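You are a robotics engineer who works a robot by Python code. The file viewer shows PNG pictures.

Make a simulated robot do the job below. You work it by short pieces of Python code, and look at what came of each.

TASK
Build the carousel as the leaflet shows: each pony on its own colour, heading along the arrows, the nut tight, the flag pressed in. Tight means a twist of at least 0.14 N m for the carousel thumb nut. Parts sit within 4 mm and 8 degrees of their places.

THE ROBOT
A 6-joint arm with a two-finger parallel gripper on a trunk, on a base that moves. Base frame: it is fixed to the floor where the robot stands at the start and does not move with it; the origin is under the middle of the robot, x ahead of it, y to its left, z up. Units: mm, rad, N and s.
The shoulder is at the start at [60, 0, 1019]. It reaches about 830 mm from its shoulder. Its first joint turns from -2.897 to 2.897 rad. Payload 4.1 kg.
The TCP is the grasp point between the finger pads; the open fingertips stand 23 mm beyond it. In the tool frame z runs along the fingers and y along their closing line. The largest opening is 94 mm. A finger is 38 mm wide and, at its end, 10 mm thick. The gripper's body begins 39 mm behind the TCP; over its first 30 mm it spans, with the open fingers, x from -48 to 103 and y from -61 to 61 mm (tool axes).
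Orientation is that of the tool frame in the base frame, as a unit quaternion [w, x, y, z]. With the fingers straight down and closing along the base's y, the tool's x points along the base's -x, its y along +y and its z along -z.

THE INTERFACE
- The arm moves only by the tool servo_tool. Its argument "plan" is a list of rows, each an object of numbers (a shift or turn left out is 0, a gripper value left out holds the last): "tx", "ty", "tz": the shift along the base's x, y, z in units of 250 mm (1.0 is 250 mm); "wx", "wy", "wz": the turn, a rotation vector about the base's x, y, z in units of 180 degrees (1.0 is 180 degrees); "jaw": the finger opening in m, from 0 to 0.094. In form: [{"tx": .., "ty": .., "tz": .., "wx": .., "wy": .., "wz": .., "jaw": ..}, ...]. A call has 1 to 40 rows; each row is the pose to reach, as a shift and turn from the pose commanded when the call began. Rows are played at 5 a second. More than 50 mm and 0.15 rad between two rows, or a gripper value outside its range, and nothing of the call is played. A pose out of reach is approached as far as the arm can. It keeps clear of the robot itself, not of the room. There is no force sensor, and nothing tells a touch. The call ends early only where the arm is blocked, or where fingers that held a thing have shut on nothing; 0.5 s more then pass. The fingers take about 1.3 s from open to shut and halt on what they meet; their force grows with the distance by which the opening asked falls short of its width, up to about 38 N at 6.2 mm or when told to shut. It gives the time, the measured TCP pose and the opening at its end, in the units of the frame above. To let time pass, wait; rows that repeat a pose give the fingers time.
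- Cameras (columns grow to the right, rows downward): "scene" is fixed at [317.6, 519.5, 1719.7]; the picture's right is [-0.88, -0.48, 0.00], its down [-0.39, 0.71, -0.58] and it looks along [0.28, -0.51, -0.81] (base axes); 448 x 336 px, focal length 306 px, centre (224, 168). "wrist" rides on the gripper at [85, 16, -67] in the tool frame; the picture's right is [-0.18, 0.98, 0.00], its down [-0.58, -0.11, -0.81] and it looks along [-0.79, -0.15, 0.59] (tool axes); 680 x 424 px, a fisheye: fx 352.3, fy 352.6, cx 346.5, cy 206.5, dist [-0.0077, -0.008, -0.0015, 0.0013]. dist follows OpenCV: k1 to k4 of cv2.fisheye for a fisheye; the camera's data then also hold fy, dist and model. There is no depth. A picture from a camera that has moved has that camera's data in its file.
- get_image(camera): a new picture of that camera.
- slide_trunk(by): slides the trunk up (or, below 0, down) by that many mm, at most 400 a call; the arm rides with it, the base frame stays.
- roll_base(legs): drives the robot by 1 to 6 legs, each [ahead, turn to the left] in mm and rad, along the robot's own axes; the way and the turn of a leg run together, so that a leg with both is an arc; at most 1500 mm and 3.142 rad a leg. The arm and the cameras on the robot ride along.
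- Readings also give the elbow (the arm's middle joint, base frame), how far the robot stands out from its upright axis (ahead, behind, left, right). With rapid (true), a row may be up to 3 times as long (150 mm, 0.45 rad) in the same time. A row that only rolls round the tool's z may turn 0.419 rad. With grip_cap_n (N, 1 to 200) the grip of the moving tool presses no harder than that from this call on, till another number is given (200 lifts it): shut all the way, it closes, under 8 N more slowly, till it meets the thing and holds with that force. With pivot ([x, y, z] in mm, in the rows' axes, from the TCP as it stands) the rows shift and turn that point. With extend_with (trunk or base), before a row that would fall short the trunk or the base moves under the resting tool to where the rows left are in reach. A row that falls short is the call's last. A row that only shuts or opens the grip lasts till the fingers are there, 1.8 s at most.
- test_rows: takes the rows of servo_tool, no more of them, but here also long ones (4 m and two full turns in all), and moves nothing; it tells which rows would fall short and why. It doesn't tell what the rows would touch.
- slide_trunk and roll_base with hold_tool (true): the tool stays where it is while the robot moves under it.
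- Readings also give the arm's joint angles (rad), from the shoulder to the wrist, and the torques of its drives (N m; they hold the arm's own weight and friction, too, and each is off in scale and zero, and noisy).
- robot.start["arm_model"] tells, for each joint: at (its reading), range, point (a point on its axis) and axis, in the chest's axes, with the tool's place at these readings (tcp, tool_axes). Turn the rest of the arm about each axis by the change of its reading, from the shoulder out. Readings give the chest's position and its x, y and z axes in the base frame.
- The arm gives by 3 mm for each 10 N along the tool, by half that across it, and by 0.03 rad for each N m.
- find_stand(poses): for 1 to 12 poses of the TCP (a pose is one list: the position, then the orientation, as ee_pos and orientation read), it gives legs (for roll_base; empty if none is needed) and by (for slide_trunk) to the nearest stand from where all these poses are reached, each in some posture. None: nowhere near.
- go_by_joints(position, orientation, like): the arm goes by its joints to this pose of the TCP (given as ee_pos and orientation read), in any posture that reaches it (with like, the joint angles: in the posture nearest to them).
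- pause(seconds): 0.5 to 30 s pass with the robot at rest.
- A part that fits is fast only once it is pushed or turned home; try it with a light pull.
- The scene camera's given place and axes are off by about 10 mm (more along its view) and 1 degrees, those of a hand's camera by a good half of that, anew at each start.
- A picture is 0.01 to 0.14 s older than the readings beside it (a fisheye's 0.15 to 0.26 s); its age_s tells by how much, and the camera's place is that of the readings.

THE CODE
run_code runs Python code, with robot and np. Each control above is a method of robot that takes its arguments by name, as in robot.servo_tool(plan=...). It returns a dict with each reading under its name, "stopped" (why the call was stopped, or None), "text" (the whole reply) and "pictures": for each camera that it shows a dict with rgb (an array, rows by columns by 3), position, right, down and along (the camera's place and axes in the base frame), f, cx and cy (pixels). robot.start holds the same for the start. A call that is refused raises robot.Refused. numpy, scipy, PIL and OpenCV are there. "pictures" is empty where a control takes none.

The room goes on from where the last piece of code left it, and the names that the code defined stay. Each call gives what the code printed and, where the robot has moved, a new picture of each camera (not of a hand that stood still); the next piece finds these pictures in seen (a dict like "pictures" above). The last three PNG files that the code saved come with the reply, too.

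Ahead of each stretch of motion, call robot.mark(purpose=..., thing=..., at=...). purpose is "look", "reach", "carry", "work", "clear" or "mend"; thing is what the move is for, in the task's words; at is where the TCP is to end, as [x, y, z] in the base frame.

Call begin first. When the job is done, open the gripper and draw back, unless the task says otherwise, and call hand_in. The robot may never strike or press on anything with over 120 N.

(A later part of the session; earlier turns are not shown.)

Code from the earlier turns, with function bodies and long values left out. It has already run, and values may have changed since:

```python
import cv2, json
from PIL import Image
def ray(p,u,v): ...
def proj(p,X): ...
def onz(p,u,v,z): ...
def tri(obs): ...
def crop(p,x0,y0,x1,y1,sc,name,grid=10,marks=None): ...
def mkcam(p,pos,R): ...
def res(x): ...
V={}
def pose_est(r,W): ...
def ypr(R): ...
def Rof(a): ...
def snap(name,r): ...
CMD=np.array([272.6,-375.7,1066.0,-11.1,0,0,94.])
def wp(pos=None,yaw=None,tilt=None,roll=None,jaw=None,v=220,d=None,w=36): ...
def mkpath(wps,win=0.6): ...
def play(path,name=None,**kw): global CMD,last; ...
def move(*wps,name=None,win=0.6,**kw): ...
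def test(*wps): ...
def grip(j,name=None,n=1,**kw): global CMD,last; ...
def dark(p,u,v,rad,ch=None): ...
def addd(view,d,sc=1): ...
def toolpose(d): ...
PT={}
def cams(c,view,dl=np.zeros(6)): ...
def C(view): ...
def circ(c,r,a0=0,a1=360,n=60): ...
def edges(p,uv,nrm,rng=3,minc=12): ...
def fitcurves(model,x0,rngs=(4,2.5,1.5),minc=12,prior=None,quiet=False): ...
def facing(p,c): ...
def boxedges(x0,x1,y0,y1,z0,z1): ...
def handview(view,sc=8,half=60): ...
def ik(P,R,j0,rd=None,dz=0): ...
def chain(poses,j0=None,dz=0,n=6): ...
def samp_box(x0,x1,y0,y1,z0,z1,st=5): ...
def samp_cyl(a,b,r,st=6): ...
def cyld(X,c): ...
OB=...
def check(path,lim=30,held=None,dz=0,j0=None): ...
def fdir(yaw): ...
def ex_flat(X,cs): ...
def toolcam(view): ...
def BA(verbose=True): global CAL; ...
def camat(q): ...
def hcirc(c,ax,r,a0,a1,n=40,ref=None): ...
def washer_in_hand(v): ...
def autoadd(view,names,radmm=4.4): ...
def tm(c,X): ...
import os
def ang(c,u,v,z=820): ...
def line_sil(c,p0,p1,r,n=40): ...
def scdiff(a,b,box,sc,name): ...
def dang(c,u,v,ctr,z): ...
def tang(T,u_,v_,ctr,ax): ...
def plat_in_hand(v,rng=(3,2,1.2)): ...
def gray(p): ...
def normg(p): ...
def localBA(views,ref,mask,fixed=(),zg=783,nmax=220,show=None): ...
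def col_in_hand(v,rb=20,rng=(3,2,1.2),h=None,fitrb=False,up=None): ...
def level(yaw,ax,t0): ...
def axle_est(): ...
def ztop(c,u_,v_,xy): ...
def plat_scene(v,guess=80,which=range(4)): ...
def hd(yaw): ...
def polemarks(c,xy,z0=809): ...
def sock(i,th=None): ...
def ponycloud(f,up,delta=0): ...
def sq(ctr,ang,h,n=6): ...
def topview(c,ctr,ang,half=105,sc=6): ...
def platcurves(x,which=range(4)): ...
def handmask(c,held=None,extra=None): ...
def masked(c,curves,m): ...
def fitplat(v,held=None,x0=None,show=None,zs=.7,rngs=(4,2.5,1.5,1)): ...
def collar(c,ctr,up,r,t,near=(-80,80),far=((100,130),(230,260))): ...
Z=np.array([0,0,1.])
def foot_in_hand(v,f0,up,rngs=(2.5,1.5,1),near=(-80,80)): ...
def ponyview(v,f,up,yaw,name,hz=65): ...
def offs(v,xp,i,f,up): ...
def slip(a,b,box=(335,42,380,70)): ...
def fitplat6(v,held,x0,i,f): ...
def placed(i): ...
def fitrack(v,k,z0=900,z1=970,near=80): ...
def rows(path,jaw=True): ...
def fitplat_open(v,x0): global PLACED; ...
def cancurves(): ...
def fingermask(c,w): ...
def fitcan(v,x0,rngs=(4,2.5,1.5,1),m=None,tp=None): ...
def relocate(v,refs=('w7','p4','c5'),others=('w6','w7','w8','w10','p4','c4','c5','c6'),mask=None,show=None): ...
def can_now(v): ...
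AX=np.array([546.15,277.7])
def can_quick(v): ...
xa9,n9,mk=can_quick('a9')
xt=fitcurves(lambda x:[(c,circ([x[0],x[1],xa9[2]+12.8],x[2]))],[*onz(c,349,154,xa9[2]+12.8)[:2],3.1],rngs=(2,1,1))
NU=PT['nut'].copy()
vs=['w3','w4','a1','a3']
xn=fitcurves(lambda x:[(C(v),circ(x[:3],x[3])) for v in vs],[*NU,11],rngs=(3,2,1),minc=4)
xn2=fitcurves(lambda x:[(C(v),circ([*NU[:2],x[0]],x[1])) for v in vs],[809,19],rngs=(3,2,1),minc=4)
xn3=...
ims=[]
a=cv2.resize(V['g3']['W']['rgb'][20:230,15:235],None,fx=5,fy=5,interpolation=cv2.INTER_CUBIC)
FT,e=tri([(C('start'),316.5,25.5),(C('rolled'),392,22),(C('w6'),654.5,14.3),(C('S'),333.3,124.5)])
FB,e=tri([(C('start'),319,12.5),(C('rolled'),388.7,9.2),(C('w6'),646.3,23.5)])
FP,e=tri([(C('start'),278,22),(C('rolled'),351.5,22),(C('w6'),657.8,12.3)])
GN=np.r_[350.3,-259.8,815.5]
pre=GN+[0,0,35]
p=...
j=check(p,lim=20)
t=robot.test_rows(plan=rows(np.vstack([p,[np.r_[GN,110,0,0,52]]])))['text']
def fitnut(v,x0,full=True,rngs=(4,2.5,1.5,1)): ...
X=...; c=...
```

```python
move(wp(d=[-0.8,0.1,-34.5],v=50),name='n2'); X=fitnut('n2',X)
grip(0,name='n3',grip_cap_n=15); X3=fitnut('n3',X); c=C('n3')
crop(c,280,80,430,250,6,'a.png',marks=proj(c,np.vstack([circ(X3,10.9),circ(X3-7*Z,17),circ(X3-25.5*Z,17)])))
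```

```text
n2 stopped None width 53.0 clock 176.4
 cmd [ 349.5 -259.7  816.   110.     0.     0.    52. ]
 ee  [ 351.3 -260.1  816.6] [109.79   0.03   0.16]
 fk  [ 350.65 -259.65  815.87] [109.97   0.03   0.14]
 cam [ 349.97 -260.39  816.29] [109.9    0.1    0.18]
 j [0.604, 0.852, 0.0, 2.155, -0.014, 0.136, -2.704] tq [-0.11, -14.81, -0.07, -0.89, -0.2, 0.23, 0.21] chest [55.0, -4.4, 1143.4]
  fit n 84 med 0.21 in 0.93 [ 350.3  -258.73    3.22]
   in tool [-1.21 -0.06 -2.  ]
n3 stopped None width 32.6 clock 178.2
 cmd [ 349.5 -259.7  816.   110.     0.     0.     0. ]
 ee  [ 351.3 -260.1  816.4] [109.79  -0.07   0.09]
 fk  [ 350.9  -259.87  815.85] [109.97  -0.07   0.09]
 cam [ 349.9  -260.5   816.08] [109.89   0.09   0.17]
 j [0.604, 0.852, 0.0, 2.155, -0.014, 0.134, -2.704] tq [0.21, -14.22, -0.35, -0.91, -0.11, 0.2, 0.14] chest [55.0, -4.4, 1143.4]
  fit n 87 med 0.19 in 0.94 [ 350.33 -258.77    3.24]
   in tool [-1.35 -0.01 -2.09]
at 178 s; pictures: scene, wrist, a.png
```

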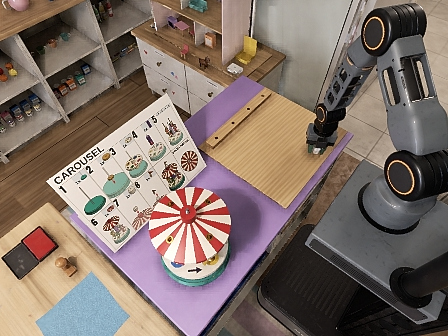

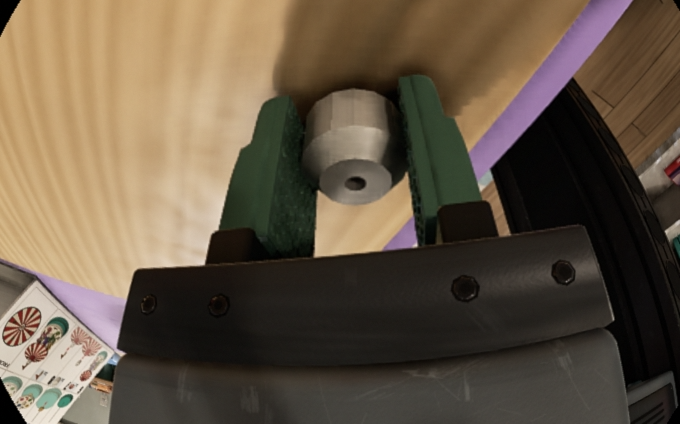

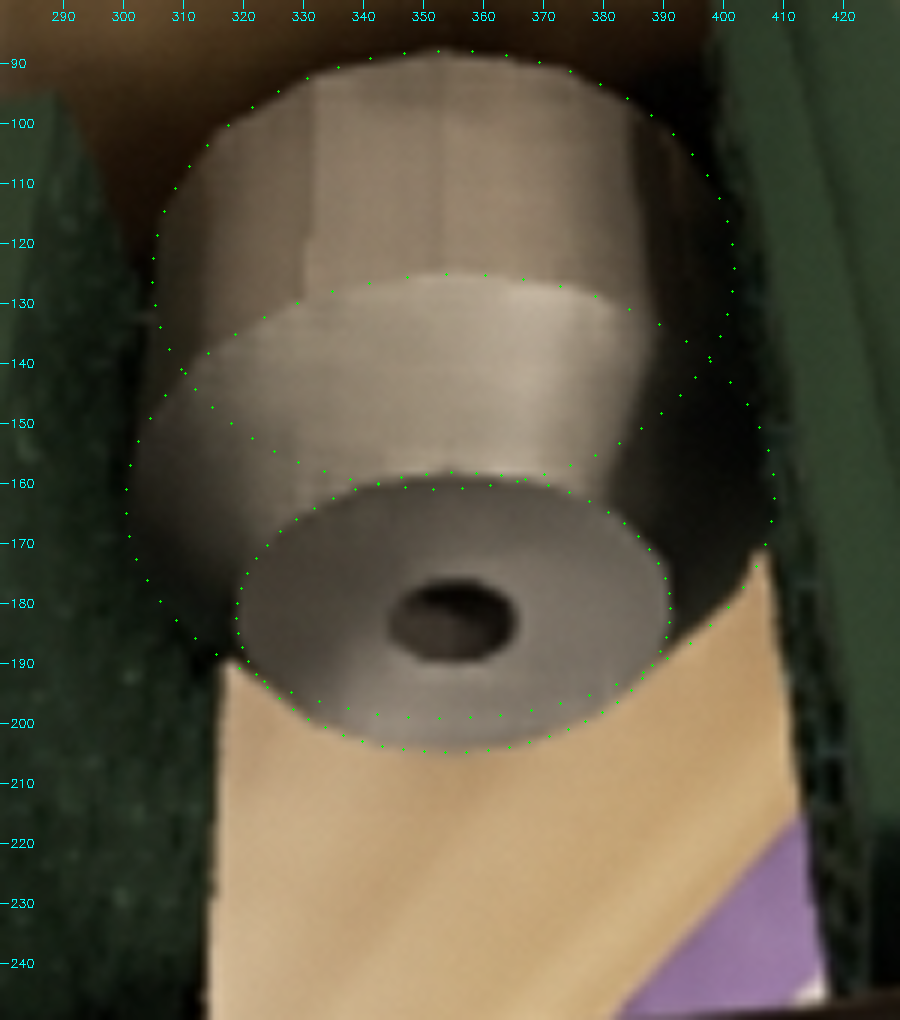

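```python
for v in ('w3','w4','a1','a3','n1','n2','n3'):
    c=C(v); X0=np.r_[onz(c,*dark(c,*proj(c,np.r_[350.2,-259.5,818.1]),1.7*3.2*352/np.linalg.norm(NU-c['position'])),818.1)[:2],818.1]
    print(v,end=''); fitcurves(lambda x:[(c,circ([x[0],x[1],818.1],x[2])),(c,circ([x[0],x[1],818.1],x[3],n=30))],[*X0[:2],10.9,3.2],rngs=(1.5,1,1),minc=5)
c=C('n3'); hN=c['R'].T@(X3-c['P']); nN=c['R'].T@Z; print(hN,nN*100)
OB.pop('nut',None); held=samp_cyl(hN,hN-30*nN,17)
yaw=200; Rr=Rof([yaw,0,0]); tgt=np.r_[AX,1063.5+30]-Rr@(hN-30*nN)
p=mkpath([wp(d=[0,0,45],v=110),wp([450,30,1085],yaw=160),wp(tgt+[-10,-35,10],yaw=195),wp(tgt,yaw=yaw,v=120)])
check(p,lim=35,held=held); t=robot.test_rows(plan=rows(p))['text']; print(t)
def nutmask(v):
    m=np.zeros((424,680),np.uint8); cv2.fillConvexPoly(m,cv2.convexHull(proj(toolcam(v),samp_cyl(hN,hN-27*nN,18)).astype(np.int32)),1); return m
if 'every row' in t:
    robot.mark(purpose='carry',thing='carousel thumb nut',at=[547,278,1088])
    play(p,'n4'); xa,n,mk=fitcan('n4',np.r_[AX,1051,77.3,0,0],m=nutmask('n4'),rngs=(5,3,2,1),tp=2)
    c=C('n4'); crop(c,160,0,560,260,3,'a.png',grid=40,marks=mk); crop(c,310,20,400,110,10,'b.png',marks=proj(c,circ(xa[:3]+12.6*Z,3.1,n=20)))
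```

```text
w3  fit n 79 med 0.18 in 0.95 [ 350.28 -259.85   10.9     3.13]
w4  fit n 85 med 0.11 in 0.98 [ 350.29 -259.68   10.87    3.16]
a1  fit n 86 med 0.1 in 0.95 [ 350.2  -260.13   10.94    3.01]
a3  fit n 87 med 0.1 in 0.98 [ 349.57 -259.6    10.99    3.08]
n1  fit n 81 med 0.12 in 0.93 [ 349.03 -259.9    10.91    3.16]
n2  fit n 84 med 0.21 in 0.93 [ 350.29 -258.72   10.9     3.22]
n3  fit n 87 med 0.18 in 0.95 [ 350.33 -258.76   10.91    3.25]
[-1.35 -0.01 -2.09] [   0.06    0.19 -100.  ]
rows 21 joint margin 0.11 max step 0.14 end j [-0.79  0.56  1.38  0.    1.2  -2.89]
  {('cam', 'flag'): (31.5, 0), ('cam', 'pennant'): (31.4, 0), ('fing', 'tray'): (8.8, 0), ('held', 'tray'): (3.8, 0), ('held', 'axle'): (32.0, 19), ('fing', 'axle'): (34.4, 20)}
every row is in reach
n4 stopped None width 32.6 clock 182.8
 cmd [ 547.46  278.11 1121.41  200.      0.      0.      0.  ]
 ee  [ 547.3  278.5 1121.6] [-160.19    0.25    0.07]
 fk  [ 547.32  278.76 1120.56] [-160.17    0.17   -0.05]
 cam [ 546.67  277.14 1119.78] [-160.16    0.33    0.03]
 j [-0.791, 0.565, 0.0, 1.382, 0.002, 1.197, -2.892] tq [0.52, -16.88, -0.09, -6.96, -0.01, 0.27, 0.18] chest [55.1, -4.2, 1143.4]
  fit n 323 med 0.29 in 0.92 [ 547.06  278.16 1051.98   77.23    0.04    0.05]
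    n4 top [ 547.06  278.16 1051.98] bottom [547.03 278.19 981.88] holes at 77.23 in tool [ 0.08  0.17 68.63] [  -0.37    0.05 -100.  ]
at 183 s; pictures: scene, wrist, a.png, b.png
```

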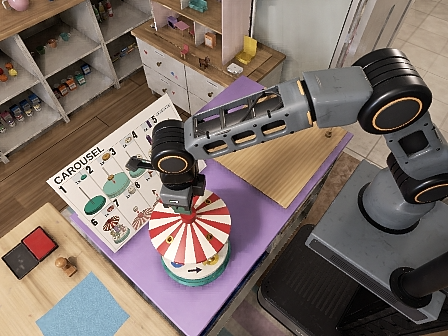

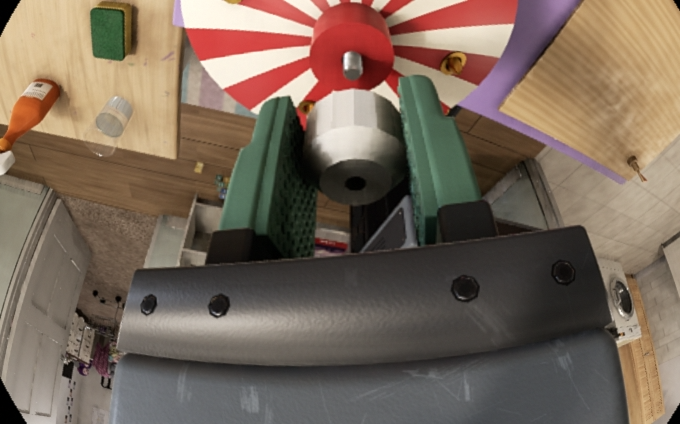

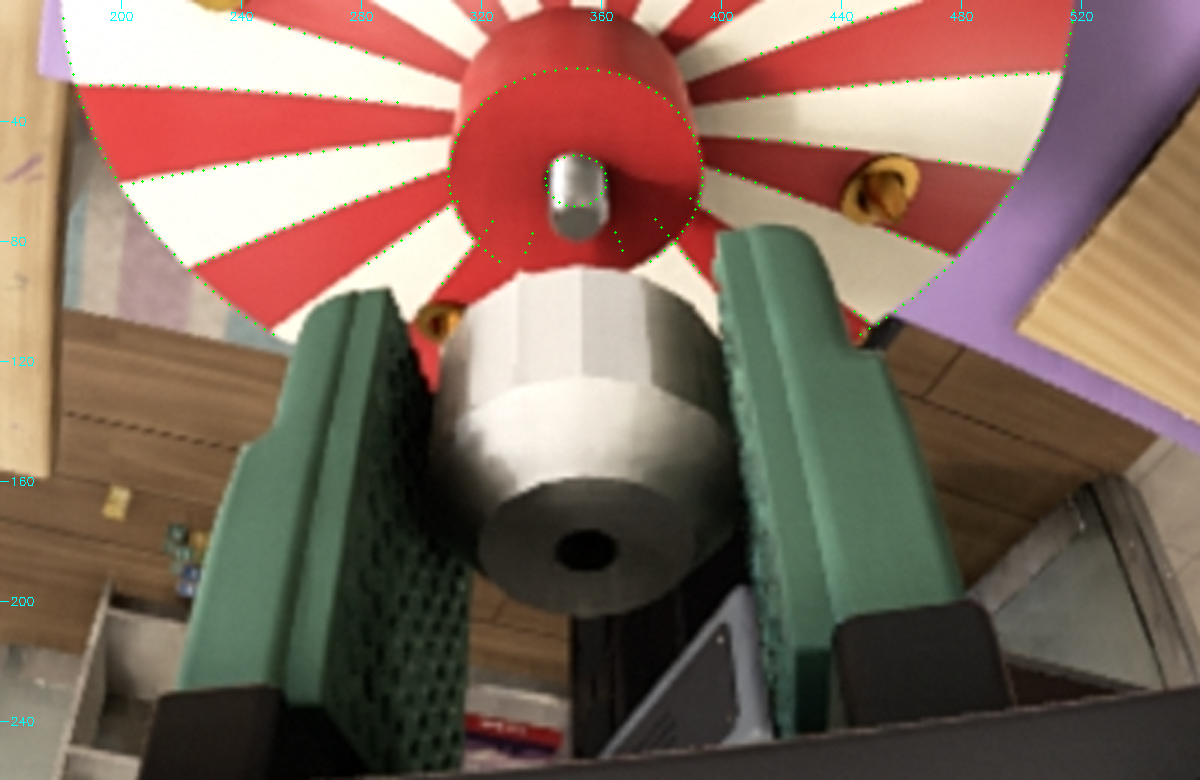

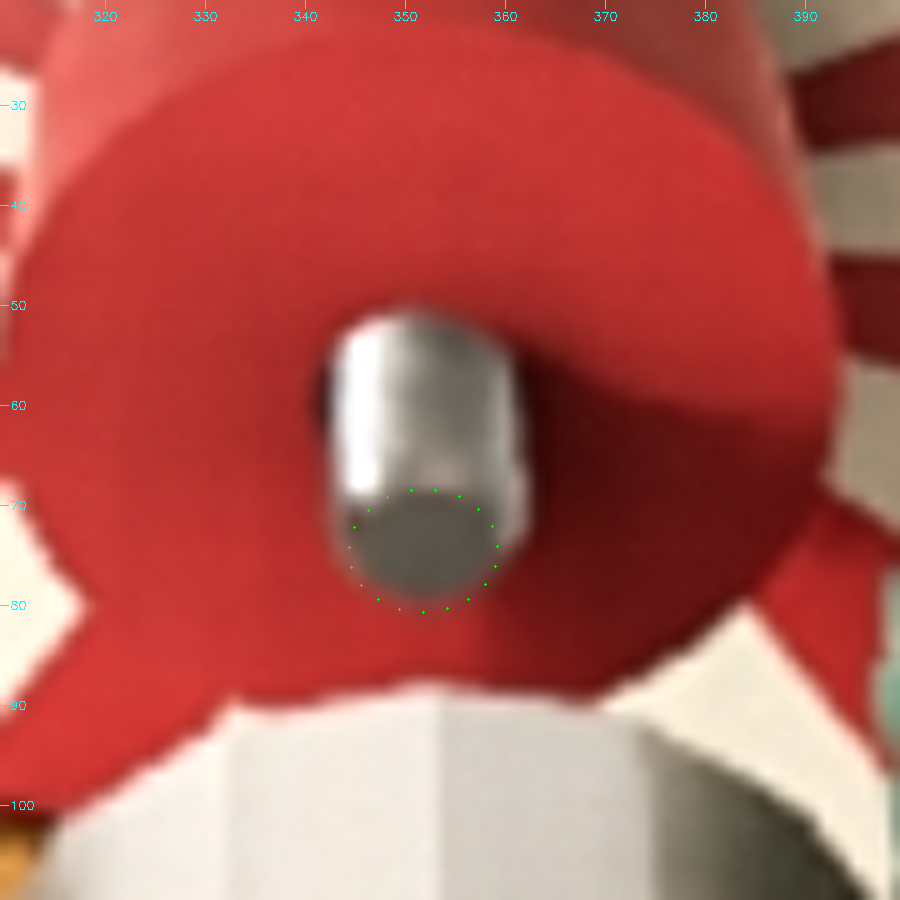

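```python
def nut_in_hand(v,h0=None):
    T=toolcam(v); h0=hN if h0 is None else h0
    x=fitcurves(lambda x:[(T,hcirc(x,nN,10.9,0,360,60)),(T,hcirc(x,nN,3.22,0,360,30))],h0,rngs=(4,2,1,1),minc=5,prior=lambda x:(x[0]-h0[0])*3); return x
def nut_now(v,x0):
    xa,n,mk=fitcan(v,x0,m=nutmask(v),rngs=(5,3,2,1),tp=2); c=C(v); h=nut_in_hand(v); b=tm(c,h-30*nN)[0]
    d=xa[:3]+[.25,.1,0]-b; print('   tip-nut',d[:2],'nut above hub %.2f'%-d[2],'lean',100*(c['R']@nN)[:2],'P-cmd',c['P']-V[v]['cmd'][:3]); return xa,d,h
xa,d,h=nut_now('n4',xa)
move(wp(d=[d[0],d[1],-25.5],tilt=-.1,v=45),name='n5',win=.6); xa,d,h=nut_now('n5',xa)
```

```text
fit n 324 med 0.29 in 0.9 [ 547.07  278.16 1051.97   77.23    0.04    0.05]
    n4 top [ 547.07  278.16 1051.97] bottom [547.03 278.19 981.87] holes at 77.23 in tool [ 0.09  0.16 68.64] [  -0.36    0.05 -100.  ]
  fit n 86 med 0.21 in 0.92 [-1.38 -0.   -2.1 ]
   tip-nut [1.56 0.34] nut above hub 40.74 lean [ 0.49 -0.02] P-cmd [-0.27  0.28 -0.8 ]
n5 stopped None width 32.6 clock 184.3
 cmd [ 549.02  278.44 1095.91  200.     -0.1     0.      0.  ]
 ee  [ 548.4  276.4 1095.1] [-160.19   -0.13   -0.09]
 fk  [ 548.48  276.96 1095.04] [-160.29   -0.17   -0.14]
 cam [ 547.5   276.77 1094.78] [-160.21   -0.3    -0.07]
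 j [-0.787, 0.588, 0.0, 1.424, 0.002, 1.126, -2.894] tq [-0.68, -16.72, -0.19, -6.26, -0.08, 0.13, 0.23] chest [55.0, -4.3, 1143.4]
  fit n 283 med 0.24 in 0.92 [ 545.58  276.54 1050.67   77.18   -0.07    0.12]
    n5 top [ 545.58  276.54 1050.67] bottom [545.5  276.49 980.57] holes at 77.18 in tool [-2.77 -0.57 44.32] [   0.47   -0.22 -100.  ]
  fit n 88 med 0.2 in 0.89 [-1.34 -0.   -2.13]
   tip-nut [-1.21  0.15] nut above hub 16.46 lean [-0.13 -0.46] P-cmd [-0.75 -1.63 -0.91]
at 184 s; pictures: scene, wrist
```

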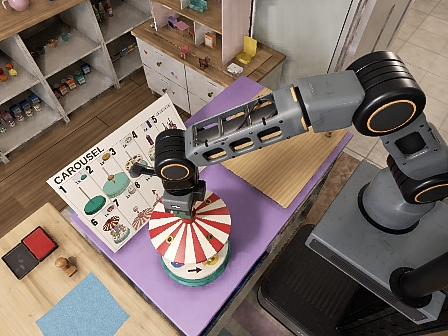

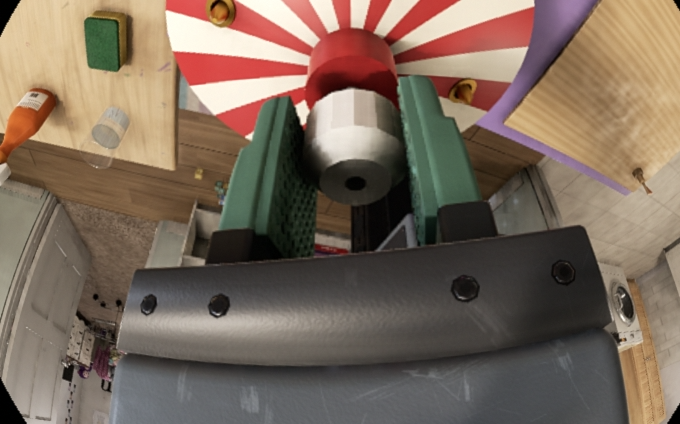

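```python
move(wp(d=[-1.5,-.35,-2.6],tilt=0,v=8),name='n6',win=.4); xa,d,h=nut_now('n6',xa)
```

```text
n6 stopped None width 32.6 clock 185.1
 cmd [ 547.52  278.09 1093.31  200.     -0.      0.      0.  ]
 ee  [ 547.9  277.7 1092.9] [-160.19   -0.13   -0.09]
 fk  [ 547.72  277.72 1093.44] [-160.3    -0.28   -0.17]
 cam [ 546.47  277.15 1093.65] [-160.26   -0.18   -0.03]
 j [-0.789, 0.588, 0.0, 1.429, 0.002, 1.119, -2.892] tq [-0.28, -17.69, -0.54, -6.37, -0.1, 0.15, 0.27] chest [55.0, -4.3, 1143.4]
  fit n 278 med 0.23 in 0.9 [ 545.06  276.96 1051.46   77.21   -0.02   -0.23]
    n6 top [ 545.06  276.96 1051.46] bottom [545.22 276.95 981.36] holes at 77.21 in tool [-2.68 -0.14 41.91] [   0.17   -0.3  -100.  ]
  fit n 88 med 0.21 in 0.89 [-1.32  0.03 -2.16]
   tip-nut [-1.01 -0.2 ] nut above hub 14.08 lean [-0.17 -0.48] P-cmd [-0.01 -0.49  0.07]
at 185 s; pictures: scene, wrist
```

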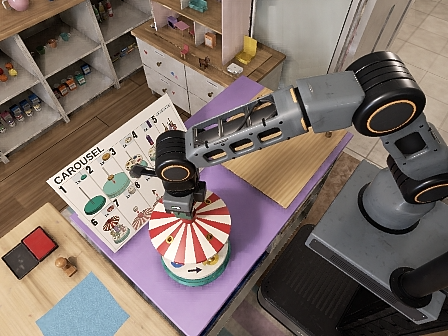

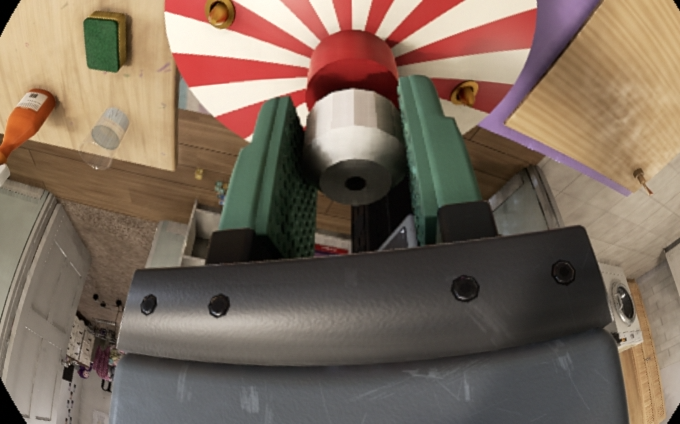

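```python
move(wp(d=[-.8,-.2,-.5],v=4),wp(d=[0,0,-5],v=10),name='n7',win=.4); xa,d,h=nut_now('n7',xa)
```

```text
n7 stopped None width 32.6 clock 186.5
 cmd [ 546.72  277.89 1087.81  200.     -0.      0.      0.  ]
 ee  [ 546.8  276.9 1088.7] [-160.19   -0.13   -0.09]
 fk  [ 546.88  278.34 1088.6 ] [-160.3    -0.22   -0.15]
 cam [ 545.69  277.15 1088.14] [-160.21   -0.17   -0.  ]
 j [-0.791, 0.593, 0.0, 1.436, 0.002, 1.108, -2.89] tq [-0.29, -17.52, -0.47, -6.28, 0.01, 0.1, 0.22] chest [55.0, -4.3, 1143.4]
  fit n 283 med 0.3 in 0.8 [ 545.31  277.12 1051.65   77.19    0.21   -0.07]
    n7 top [ 545.31  277.12 1051.65] bottom [545.36 277.27 981.55] holes at 77.19 in tool [-1.59  0.27 36.87] [   0.2   -0.  -100. ]
  fit n 89 med 0.22 in 0.84 [-1.35 -0.   -2.14]
   tip-nut [ 0.17 -0.26] nut above hub 9.01 lean [-0.14 -0.44] P-cmd [-0.09 -0.08  0.72]
at 187 s; pictures: scene, wrist
```

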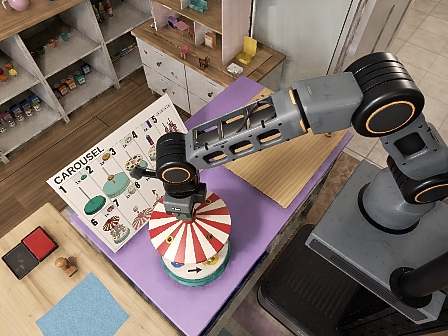

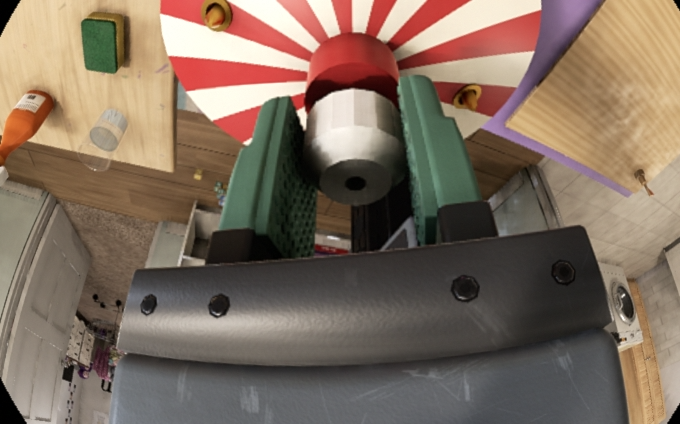

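```python
move(wp(d=[0,0,-3.5],v=8),name='n8',win=.4); xa,d,h=nut_now('n8',xa)
```

```text
n8 stopped None width 32.6 clock 187.6
 cmd [ 546.72  277.89 1084.31  200.     -0.      0.      0.  ]
 ee  [ 547.8  276.6 1085.3] [-160.19   -0.11    0.02]
 fk  [ 546.79  277.91 1085.12] [-160.25   -0.1    -0.02]
 cam [ 545.    276.38 1086.65] [-160.2    -0.16    0.04]
 j [-0.791, 0.599, 0.0, 1.438, 0.0, 1.103, -2.89] tq [-0.74, -15.85, -0.32, -6.18, 0.17, -0.08, 0.21] chest [54.8, -4.5, 1143.5]
  fit n 280 med 0.24 in 0.9 [ 545.14  277.11 1051.6    77.24   -0.2    -0.01]
    n8 top [ 545.14  277.11 1051.6 ] bottom [545.15 276.98 981.5 ] holes at 77.24 in tool [-1.55 -0.29 33.85] [   0.26   -0.18 -100.  ]
  fit n 88 med 0.2 in 0.88 [-1.25  0.01 -2.08]
   tip-nut [-0.1   0.24] nut above hub 5.93 lean [-0.08 -0.22] P-cmd [-0.09 -0.55  1.16]
at 188 s; pictures: scene, wrist
```

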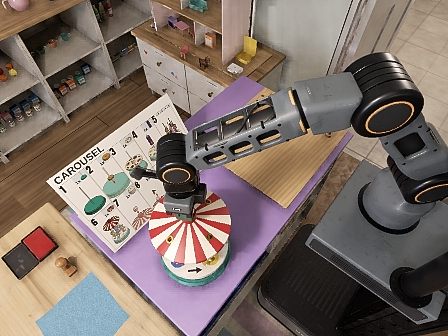

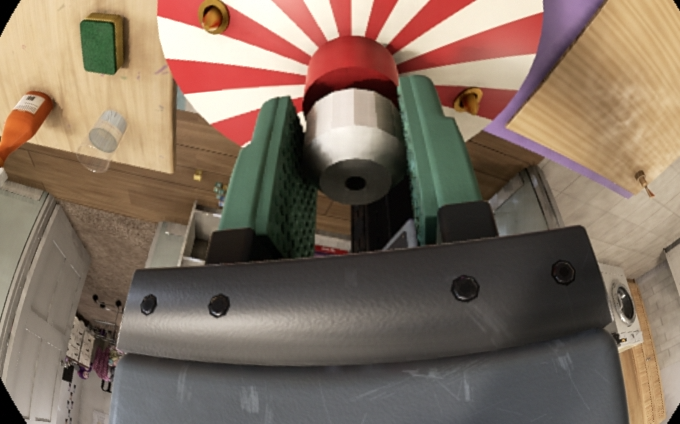

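```python
NAX=(CMD[:3]+Rof(CMD[3:6])@np.array([-1.3,0,0]))[:2]; print(NAX)
def screwpath(dyaw,dz,hx=-1.3,rate=15):
    n=int(np.ceil(abs(dyaw)/rate))+1; w=np.ones(n); w[0]=w[-1]=.5; t=np.cumsum(w)/w.sum(); out=[]
    for s_ in t:
        q=CMD.copy(); q[3]+=dyaw*s_; q[2]+=dz*s_; q[:2]=NAX-(Rof(q[3:6])@np.array([hx,0,0]))[:2]; out.append(q)
    return np.array(out)
def screw(dyaw,dz,name,hx=-1.3,rate=15,**kw):
    try: return play(screwpath(dyaw,dz,hx,rate),name,**kw)
    except robot.Refused as e:
        print('refused',e); return play(screwpath(dyaw,dz,hx,8.4),name,**kw)
robot.mark(purpose='work',thing='carousel thumb nut',at=[546,277,1079])
screw(-120,-1.3,'n9',grip_cap_n=12); xa,d,h=nut_now('n9',xa)
scdiff('n1','n9',(140,180,245,295),7,'b.png')
```

```text
[545.5  277.45]
n9 stopped None width 32.6 clock 189.8
 cmd [ 545.27  276.17 1083.01   80.     -0.      0.      0.  ]
 ee  [ 546.5  276.2 1085.1] [79.93 -0.07 -0.09]
 fk  [ 546.86  276.45 1085.33] [79.86 -0.03 -0.22]
 cam [ 545.85  277.8  1084.96] [79.91 -0.05 -0.1 ]
 j [-0.789, 0.595, 0.0, 1.443, -0.003, 1.101, -0.798] tq [0.74, -14.97, -0.4, -4.09, -0.24, 0.52, 0.23] chest [54.9, -4.1, 1143.4]
  fit n 270 med 0.23 in 0.9 [ 546.27  277.66 1051.69   74.26    0.13    0.1 ]
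    n9 top [ 546.27  277.66 1051.69] bottom [546.2  277.75 981.59] holes at 74.26 in tool [-0.94  0.58 33.52] [   0.18   -0.4  -100.  ]
  fit n 87 med 0.2 in 0.95 [-1.33 -0.05 -2.  ]
   tip-nut [-0.48 -0.18] nut above hub 5.52 lean [-0.45  0.1 ] P-cmd [1.32 0.5  2.2 ]
at 190 s; pictures: scene, wrist, b.png
```

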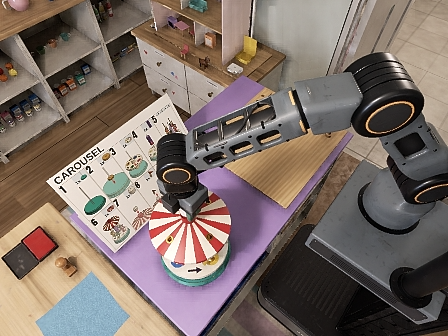

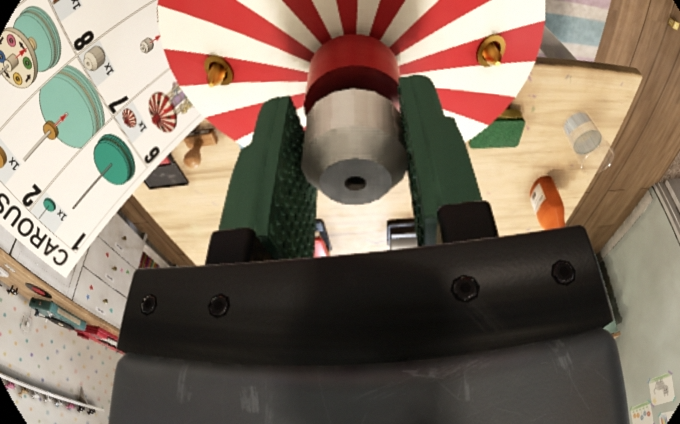

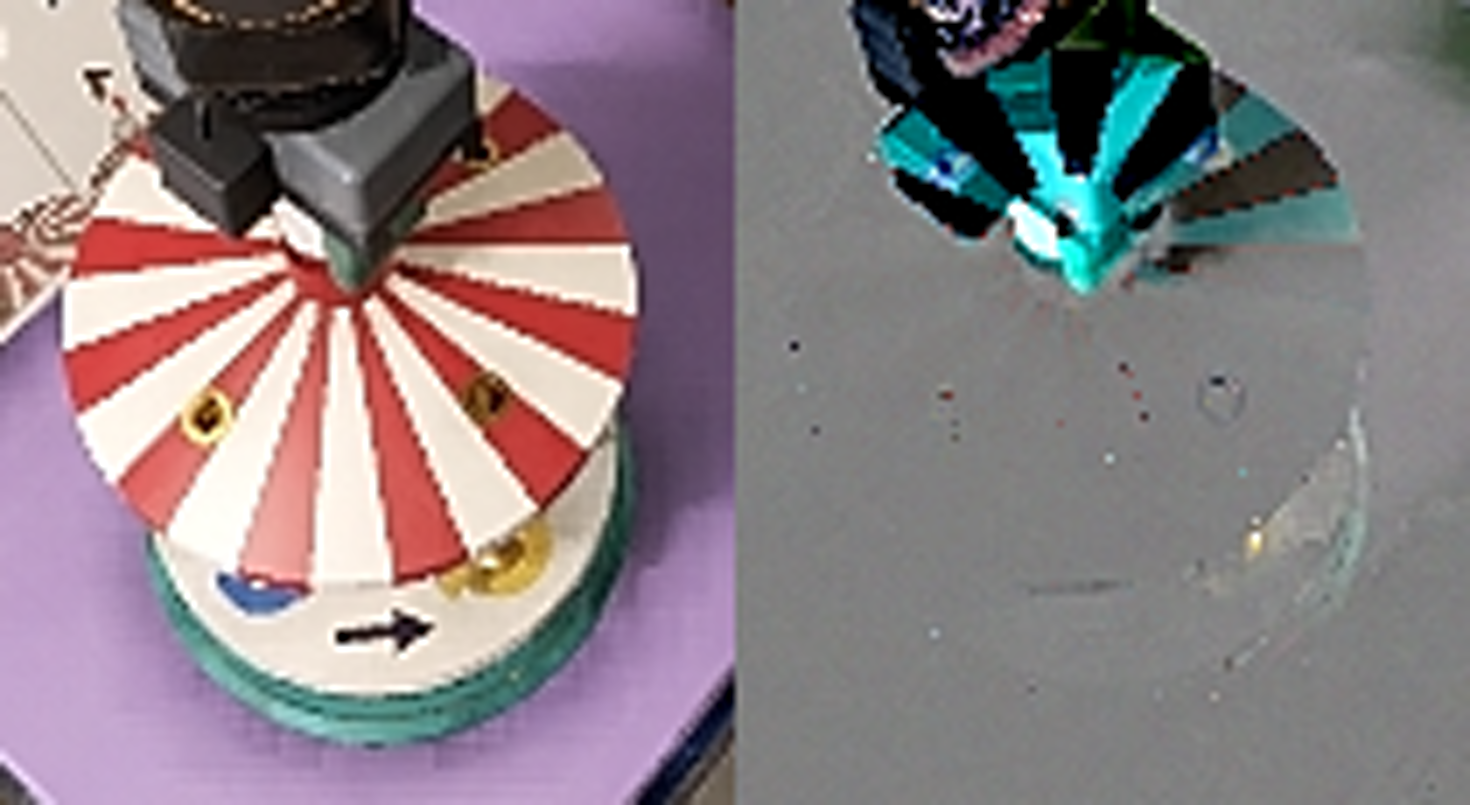

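```python
print(V['n9']['W']['age_s'],seen['wrist']['age_s'],np.abs(V['n9']['W']['rgb'].astype(int)-seen['wrist']['rgb']).mean())
V['n9b']=dict(V['n9']); V['n9b']['W']=seen['wrist']
xa,d,h=nut_now('n9b',np.r_[xa[:3],77.2,0,0])
V['n9c']=dict(V['n9']); V['n9c']['W']=robot.get_image(camera='wrist')['pictures']['wrist']
xa,d,h=nut_now('n9c',np.r_[xa[:3],77.2,0,0])
```

```text
0.187 0.187 10.911506890492046
  fit n 270 med 0.29 in 0.84 [ 546.2   277.57 1051.74   74.27    0.24    0.04]
    n9b top [ 546.2   277.57 1051.74] bottom [546.17 277.73 981.64] holes at 74.27 in tool [-0.84  0.63 33.47] [   0.3    -0.36 -100.  ]
  fit n 88 med 0.2 in 0.93 [-1.32 -0.06 -2.  ]
   tip-nut [-0.56 -0.27] nut above hub 5.47 lean [-0.45  0.1 ] P-cmd [1.32 0.5  2.2 ]
  fit n 273 med 0.27 in 0.88 [ 546.25  277.64 1051.65   74.27    0.21    0.08]
    n9c top [ 546.25  277.64 1051.65] bottom [546.19 277.78 981.55] holes at 74.27 in tool [-0.92  0.59 33.55] [   0.26   -0.39 -100.  ]
  fit n 87 med 0.19 in 0.94 [-1.33 -0.05 -1.99]
   tip-nut [-0.51 -0.2 ] nut above hub 5.55 lean [-0.45  0.1 ] P-cmd [1.32 0.5  2.2 ]
at 190 s; pictures: none, as the robot has not moved
```

```python
xa,n,mk=fitcan('n9c',xa,m=nutmask('n9c'),rngs=(2,1),tp=2); c=C('n9c')
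LC=[]
for (u6,v6),(u5,v5) in (((27,63),(83,67)),((166,187),None),((379,23),(445,49))):
    if v5 is None: pass
    break
LT=tri([(C('w6'),27.3,63.3),(C('g3'),0,0)][:1]+[(C('S'),46,181)]); LB=onz(C('w6'),166.3,187.5,786); print(LT,LB)
crop(c,0,0,680,300,2,'a.png',grid=40,marks=np.vstack([mk,proj(c,[sock(i)+[0,0,174] for i in range(4)])]))
# the leaflet as seen from two views, laid on its own plane
LR=onz(C('w6'),379,23.5,786); e1=(LR-LB); e2=LT[0]-LB
def leafview(c):
    A,B=np.meshgrid(np.linspace(-.05,1.05,900),np.linspace(1.05,-.05,560)); uv=proj(c,LB+A.reshape(-1,1)*e1+B.reshape(-1,1)*e2).astype(np.float32).reshape(*A.shape,2); return cv2.remap(c['rgb'],uv[...,0],uv[...,1],cv2.INTER_CUBIC)
a,b=leafview(C('g3')),leafview(c); Image.fromarray(np.vstack([a,(a//2+b//2)])).save('b.png')
```

```text
fit n 275 med 0.27 in 0.88 [ 546.26  277.67 1051.65   74.25    0.17    0.1 ]
    n9c top [ 546.26  277.67 1051.65] bottom [546.2  277.79 981.55] holes at 74.25 in tool [-0.96  0.59 33.56] [   0.22   -0.4  -100.  ]
(array([ 909.47,  372.18, 1042.44]), array([0.45, 0.45])) [757.92 399.67 786.  ]
at 190 s; pictures: a.png, b.png
```

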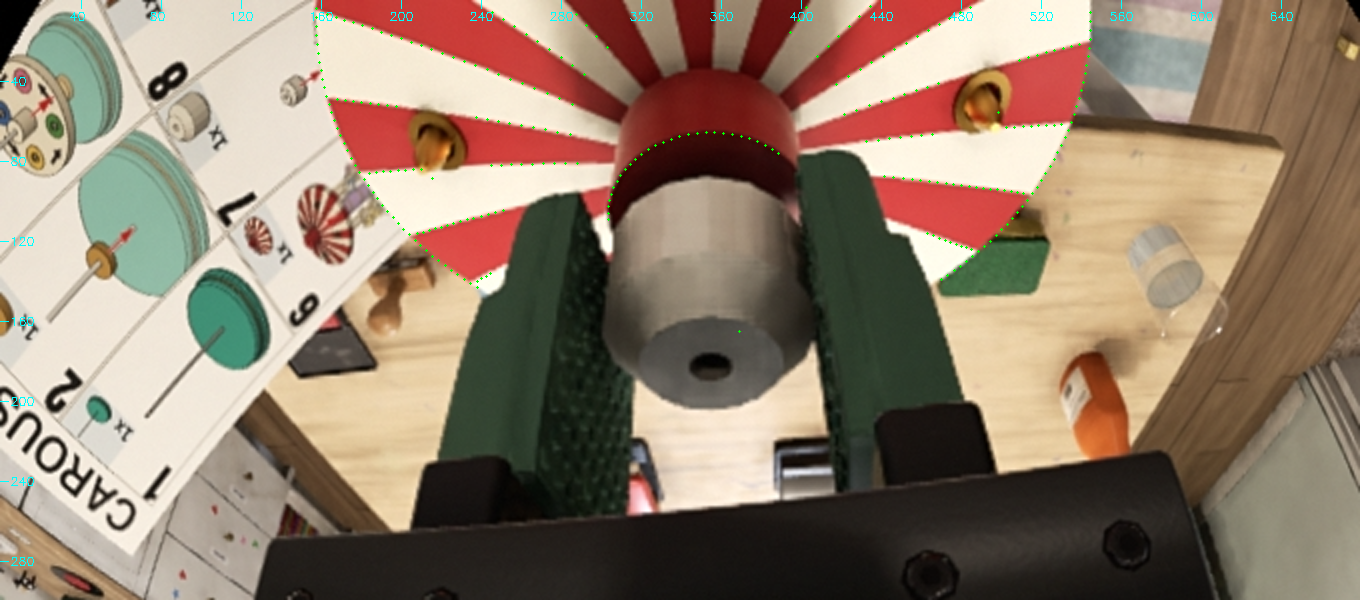

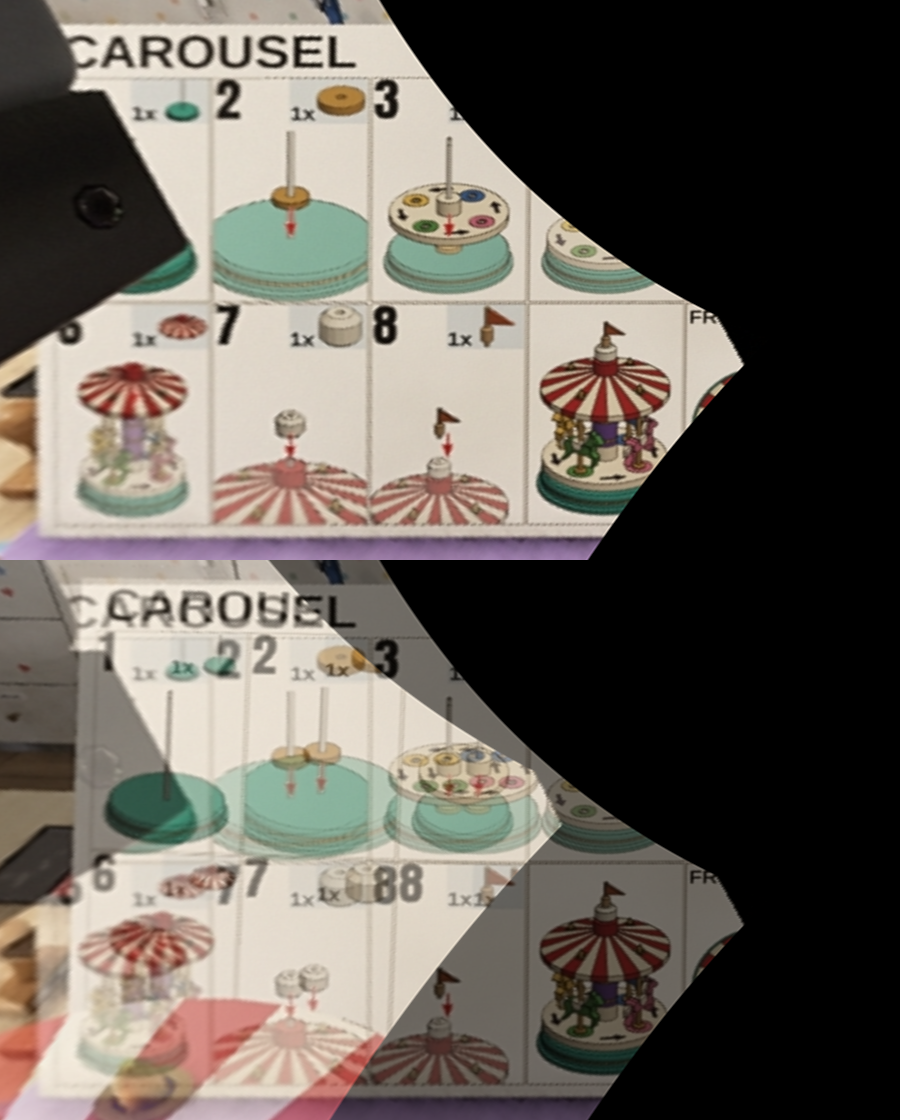

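```python
def still(name):
    global last
    last=robot.pause(seconds=0.5); return snap(name,last)
screw(-212,-0.7,None,rate=20); still('n10'); xa,d,h=nut_now('n10',np.r_[AX,1051.5,77.2,0,0])
```

```text
n10 stopped None width 32.6 clock 193.0
 cmd [ 546.37  278.41 1082.31 -132.     -0.      0.      0.  ]
 ee  [ 546.6  276.2 1084.3] [-132.1    -0.37    0.29]
 fk  [ 546.79  278.13 1084.28] [-132.18   -0.27    0.23]
 cam [ 546.28  276.31 1083.29] [-132.11   -0.28    0.38]
 j [-0.792, 0.597, 0.0, 1.443, -0.003, 1.096, 2.906] tq [-0.64, -15.21, -0.59, -4.36, 0.15, 0.43, 0.22] chest [55.0, -4.4, 1143.4]
  fit n 301 med 0.28 in 0.88 [ 545.47  276.71 1051.43   77.17    0.02   -0.02]
    n10 top [ 545.47  276.71 1051.43] bottom [545.49 276.72 981.33] holes at 77.17 in tool [-1.46 -0.59 32.65] [   0.49    0.48 -100.  ]
  fit n 83 med 0.19 in 0.93 [-1.25  0.06 -2.26]
   tip-nut [-0.28  0.36] nut above hub 4.91 lean [-0.53 -0.14] P-cmd [ 0.28 -1.03  1.78]
at 193 s; pictures: scene, wrist
```

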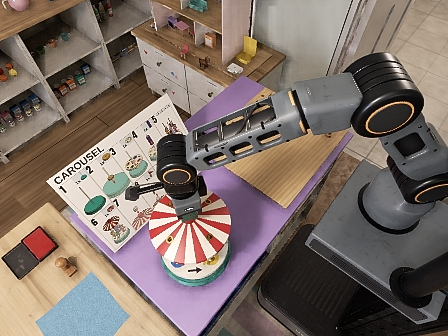

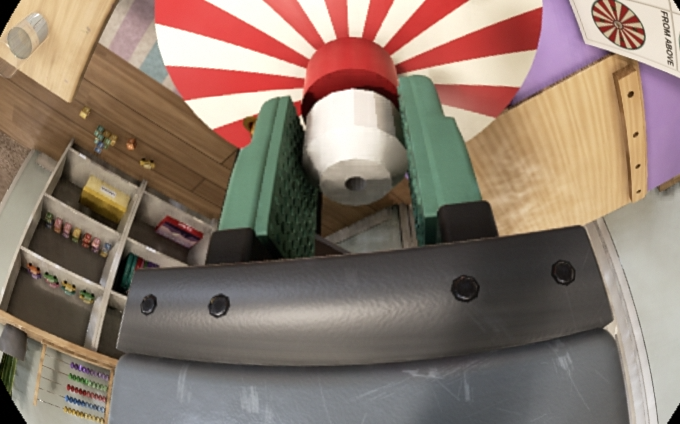

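```python
def nut_free(v,h0):
    T=toolcam(v); x=fitcurves(lambda x:[(T,hcirc(x,nN,10.9,0,360,60)),(T,hcirc(x,nN,3.22,0,360,30))],h0,rngs=(2,1.5,1,1),minc=5); return x
def nut_state(v):
    c=C(v); xa,n,mk=fitcan(v,np.r_[AX-[.5,.5],1051.4,CANG,0,0],m=cv2.dilate(nutmask(v),np.ones((9,9),np.uint8)),rngs=(5,3,2,1),tp=2)
    T=toolcam(v); u=dark(T,355,181,17); o,dd=ray(c,*u); X=o+dd*((xa[:2]+[.25,.1]-o[:2])@dd[:2])/(dd[:2]@dd[:2])
    h=nut_free(v,c['R'].T@(X-c['P']))
    print('   nut top above hub: by axis %.2f, by size %.2f'%(X[2]-xa[2],tm(c,h)[0][2]-xa[2]),'in tool',c['R'].T@(X-c['P']),'P-cmd',c['P']-V[v]['cmd'][:3],'yaw lag %.2f'%((ypr(c['R'])[0]-V[v]['cmd'][3]+180)%360-180)); return xa,X
CANG=77.2
nut_state('n8'); nut_state('n10')
NAX=np.array([545.6,277.4])
grip(46); screw(335,1.7,None,hx=0,rate=23); grip(0,grip_cap_n=10,name='n11'); nut_state('n11')
screw(-337.5,-1.4,None,hx=0,rate=23); still('n12'); nut_state('n12')
```

```text
fit n 279 med 0.28 in 0.88 [ 545.15  277.09 1051.6    77.24   -0.18    0.01]
    n8 top [ 545.15  277.09 1051.6 ] bottom [545.15 276.96 981.5 ] holes at 77.24 in tool [-1.55 -0.27 33.86] [   0.28   -0.16 -100.  ]
  fit n 87 med 0.2 in 0.87 [-1.09  0.04 -2.22]
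   nut top above hub: by axis 35.81, by size 36.08 in tool [-1.25 -0.03 -1.95] P-cmd [-0.09 -0.55  1.16] yaw lag -0.22
  fit n 297 med 0.28 in 0.88 [ 545.48  276.71 1051.43   77.17    0.02   -0.02]
    n10 top [ 545.48  276.71 1051.43] bottom [545.49 276.73 981.33] holes at 77.17 in tool [-1.45 -0.58 32.65] [   0.5     0.49 -100.  ]
  fit n 81 med 0.19 in 0.93 [-1.12  0.08 -2.37]
   nut top above hub: by axis 34.88, by size 35.03 in tool [-0.9  -1.07 -2.23] P-cmd [ 0.28 -1.03  1.78] yaw lag -0.14
n11 stopped None width 33.4 clock 198.7
 cmd [ 545.6   277.4  1084.01  203.     -0.      0.      0.  ]
 ee  [ 545.7  275.1 1085.2] [-156.68   -0.      0.  ]
 fk  [ 545.75  276.65 1083.46] [-156.88   -0.11    0.09]
 cam [ 544.    274.94 1083.83] [-156.84   -0.1     0.08]
 j [-0.791, 0.595, 0.0, 1.449, -0.002, 1.096, -2.948] tq [-0.17, -16.93, -0.36, -6.4, 0.08, 0.03, 0.2] chest [55.0, -4.4, 1143.4]
  fit n 282 med 0.3 in 0.82 [ 545.41  276.29 1051.73   77.18    0.03    0.1 ]
    n11 top [ 545.41  276.29 1051.73] bottom [545.33 276.31 981.63] holes at 77.18 in tool [ 0.08 -0.29 32.15] [   0.22    0.18 -100.  ]
  fit n 86 med 0.2 in 0.91 [ 0.24  0.02 -2.51]
   nut top above hub: by axis 34.66, by size 34.66 in tool [ 0.36  0.01 -2.51] P-cmd [-0.21 -1.4  -0.12] yaw lag 0.18
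n12 stopped None width 33.3 clock 202.8
 cmd [ 545.6   277.4  1082.61 -134.5    -0.      0.      0.  ]
 ee  [ 546.2  275.6 1082.8] [-134.46    0.26    0.02]
 fk  [ 546.13  276.44 1082.72] [-134.45    0.26   -0.04]
 cam [ 544.7   276.07 1082.4 ] [-134.29    0.28    0.04]
 j [-0.789, 0.6, 0.0, 1.443, 0.0, 1.103, 2.941] tq [0.1, -17.21, -0.17, -6.57, -0.07, 0.12, 0.11] chest [54.9, -4.3, 1143.4]
  fit n 302 med 0.21 in 0.88 [ 545.57  276.65 1051.6    77.24   -0.03   -0.02]
    n12 top [ 545.57  276.65 1051.6 ] bottom [545.58 276.62 981.5 ] holes at 77.24 in tool [ 0.26 -0.52 31.07] [  -0.45   -0.05 -100.  ]
  fit n 88 med 0.2 in 0.93 [ 0.38  0.01 -2.78]
   nut top above hub: by axis 33.51, by size 33.84 in tool [ 0.34 -0.37 -2.44] P-cmd [ 0.26 -1.2   0.06] yaw lag 0.09
at 203 s; pictures: scene, wrist
```

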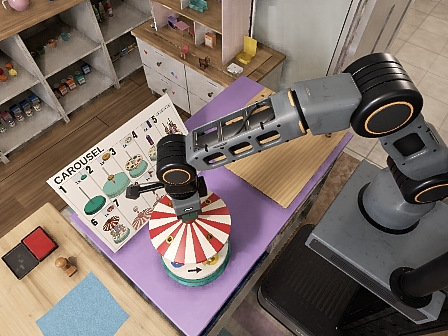

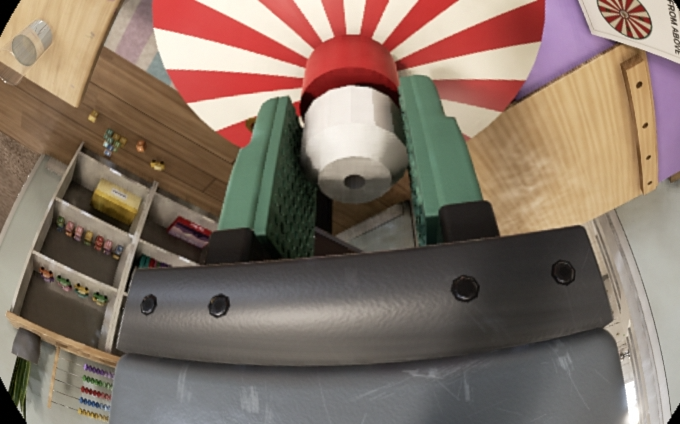

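```python
prev=33.51
for a_,b_ in (('n13','n14'),('n15','n16')):
    grip(46); screw(337.5,0,None,hx=0,rate=23); grip(0,name=a_)
    screw(-337.5,-1.2,None,hx=0,rate=23); still(b_); xa,X=nut_state(b_); now=X[2]-xa[2]
    if prev-now<.8 or abs(last['joint torques'][6]-.2)>.13 or abs(xa[3]-77.2)>1: break
    prev=now
ims=[cv2.resize(V[v]['W']['rgb'][25:215,280:430],None,fx=4,fy=4,interpolation=cv2.INTER_CUBIC) for v in ('n12',a_,b_)]
Image.fromarray(np.hstack(ims)).save('a.png')
```

```text
n13 stopped None width 33.1 clock 208.7
 cmd [ 545.6   277.4  1082.61  203.     -0.      0.      0.  ]
 ee  [ 544.8  275.6 1082.5] [-157.16   -0.09    0.14]
 fk  [ 545.28  276.65 1082.51] [-157.23   -0.11    0.08]
 cam [ 545.01  275.97 1082.86] [-157.14   -0.07    0.16]
 j [-0.792, 0.595, 0.0, 1.452, -0.002, 1.093, -2.941] tq [-1.21, -17.38, -0.38, -6.43, 0.25, 0.09, 0.22] chest [55.1, -4.6, 1143.4]
n14 stopped None width 32.7 clock 212.8
 cmd [ 545.6   277.4  1081.41 -134.5    -0.      0.      0.  ]
 ee  [ 544.5  276.8 1081. ] [-134.72    0.04    0.11]
 fk  [ 545.54  276.48 1081.06] [-134.77    0.11    0.13]
 cam [ 545.13  275.44 1081.25] [-134.75    0.13    0.17]
 j [-0.791, 0.599, 0.0, 1.45, -0.003, 1.094, 2.95] tq [-1.08, -17.16, -0.58, -6.82, 0.19, -0.01, 0.19] chest [55.0, -4.5, 1143.4]
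  fit n 296 med 0.28 in 0.89 [ 545.41  277.18 1051.69   77.12    0.01   -0.09]
    n14 top [ 545.41  277.18 1051.69] bottom [545.47 277.19 981.59] holes at 77.12 in tool [ 0.76 -0.55 29.39] [  -0.25    0.18 -100.  ]
  fit n 87 med 0.19 in 0.91 [ 0.93  0.08 -3.3 ]
   nut top above hub: by axis 32.56, by size 32.69 in tool [ 1.05 -0.98 -3.16] P-cmd [-0.35 -1.06 -0.32] yaw lag -0.25
n15 stopped None width 33.1 clock 219.1
 cmd [ 545.6   277.4  1081.41  203.     -0.      0.      0.  ]
 ee  [ 545.5  276.6 1081.2] [-156.93   -0.11    0.02]
 fk  [ 545.19  276.95 1080.43] [-157.04    0.02    0.02]
 cam [ 543.96  277.5  1080.52] [-156.97    0.1     0.12]
 j [-0.791, 0.599, 0.0, 1.452, 0.0, 1.091, -2.946] tq [-0.08, -17.06, -0.64, -6.57, -0.1, 0.07, 0.19] chest [54.9, -4.3, 1143.4]
n16 stopped None width 33.1 clock 223.2
 cmd [ 545.6   277.4  1080.21 -134.5    -0.      0.      0.  ]
 ee  [ 546.3  276.5 1081.2] [-134.57    0.15    0.06]
 fk  [ 545.44  276.6  1079.49] [-134.45    0.21    0.06]
 cam [ 544.8   274.81 1079.38] [-134.64    0.21    0.09]
 j [-0.791, 0.602, 0.0, 1.45, -0.002, 1.093, 2.944] tq [-0.98, -17.39, -0.44, -6.95, 0.29, -0.08, 0.17] chest [55.0, -4.5, 1143.4]
  fit n 298 med 0.29 in 0.86 [ 545.45  276.74 1052.01   77.18   -0.07    0.01]
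    n16 top [ 545.45  276.74 1052.01] bottom [545.44 276.69 981.91] holes at 77.18 in tool [ 0.44 -0.42 27.8 ] [  -0.29    0.08 -100.  ]
  fit n 86 med 0.21 in 0.92 [ 0.63  0.08 -3.73]
   nut top above hub: by axis 31.32, by size 31.52 in tool [ 0.64 -0.65 -3.52] P-cmd [-0.11 -1.18 -0.4 ] yaw lag -0.03
at 223 s; pictures: scene, wrist, a.png
```

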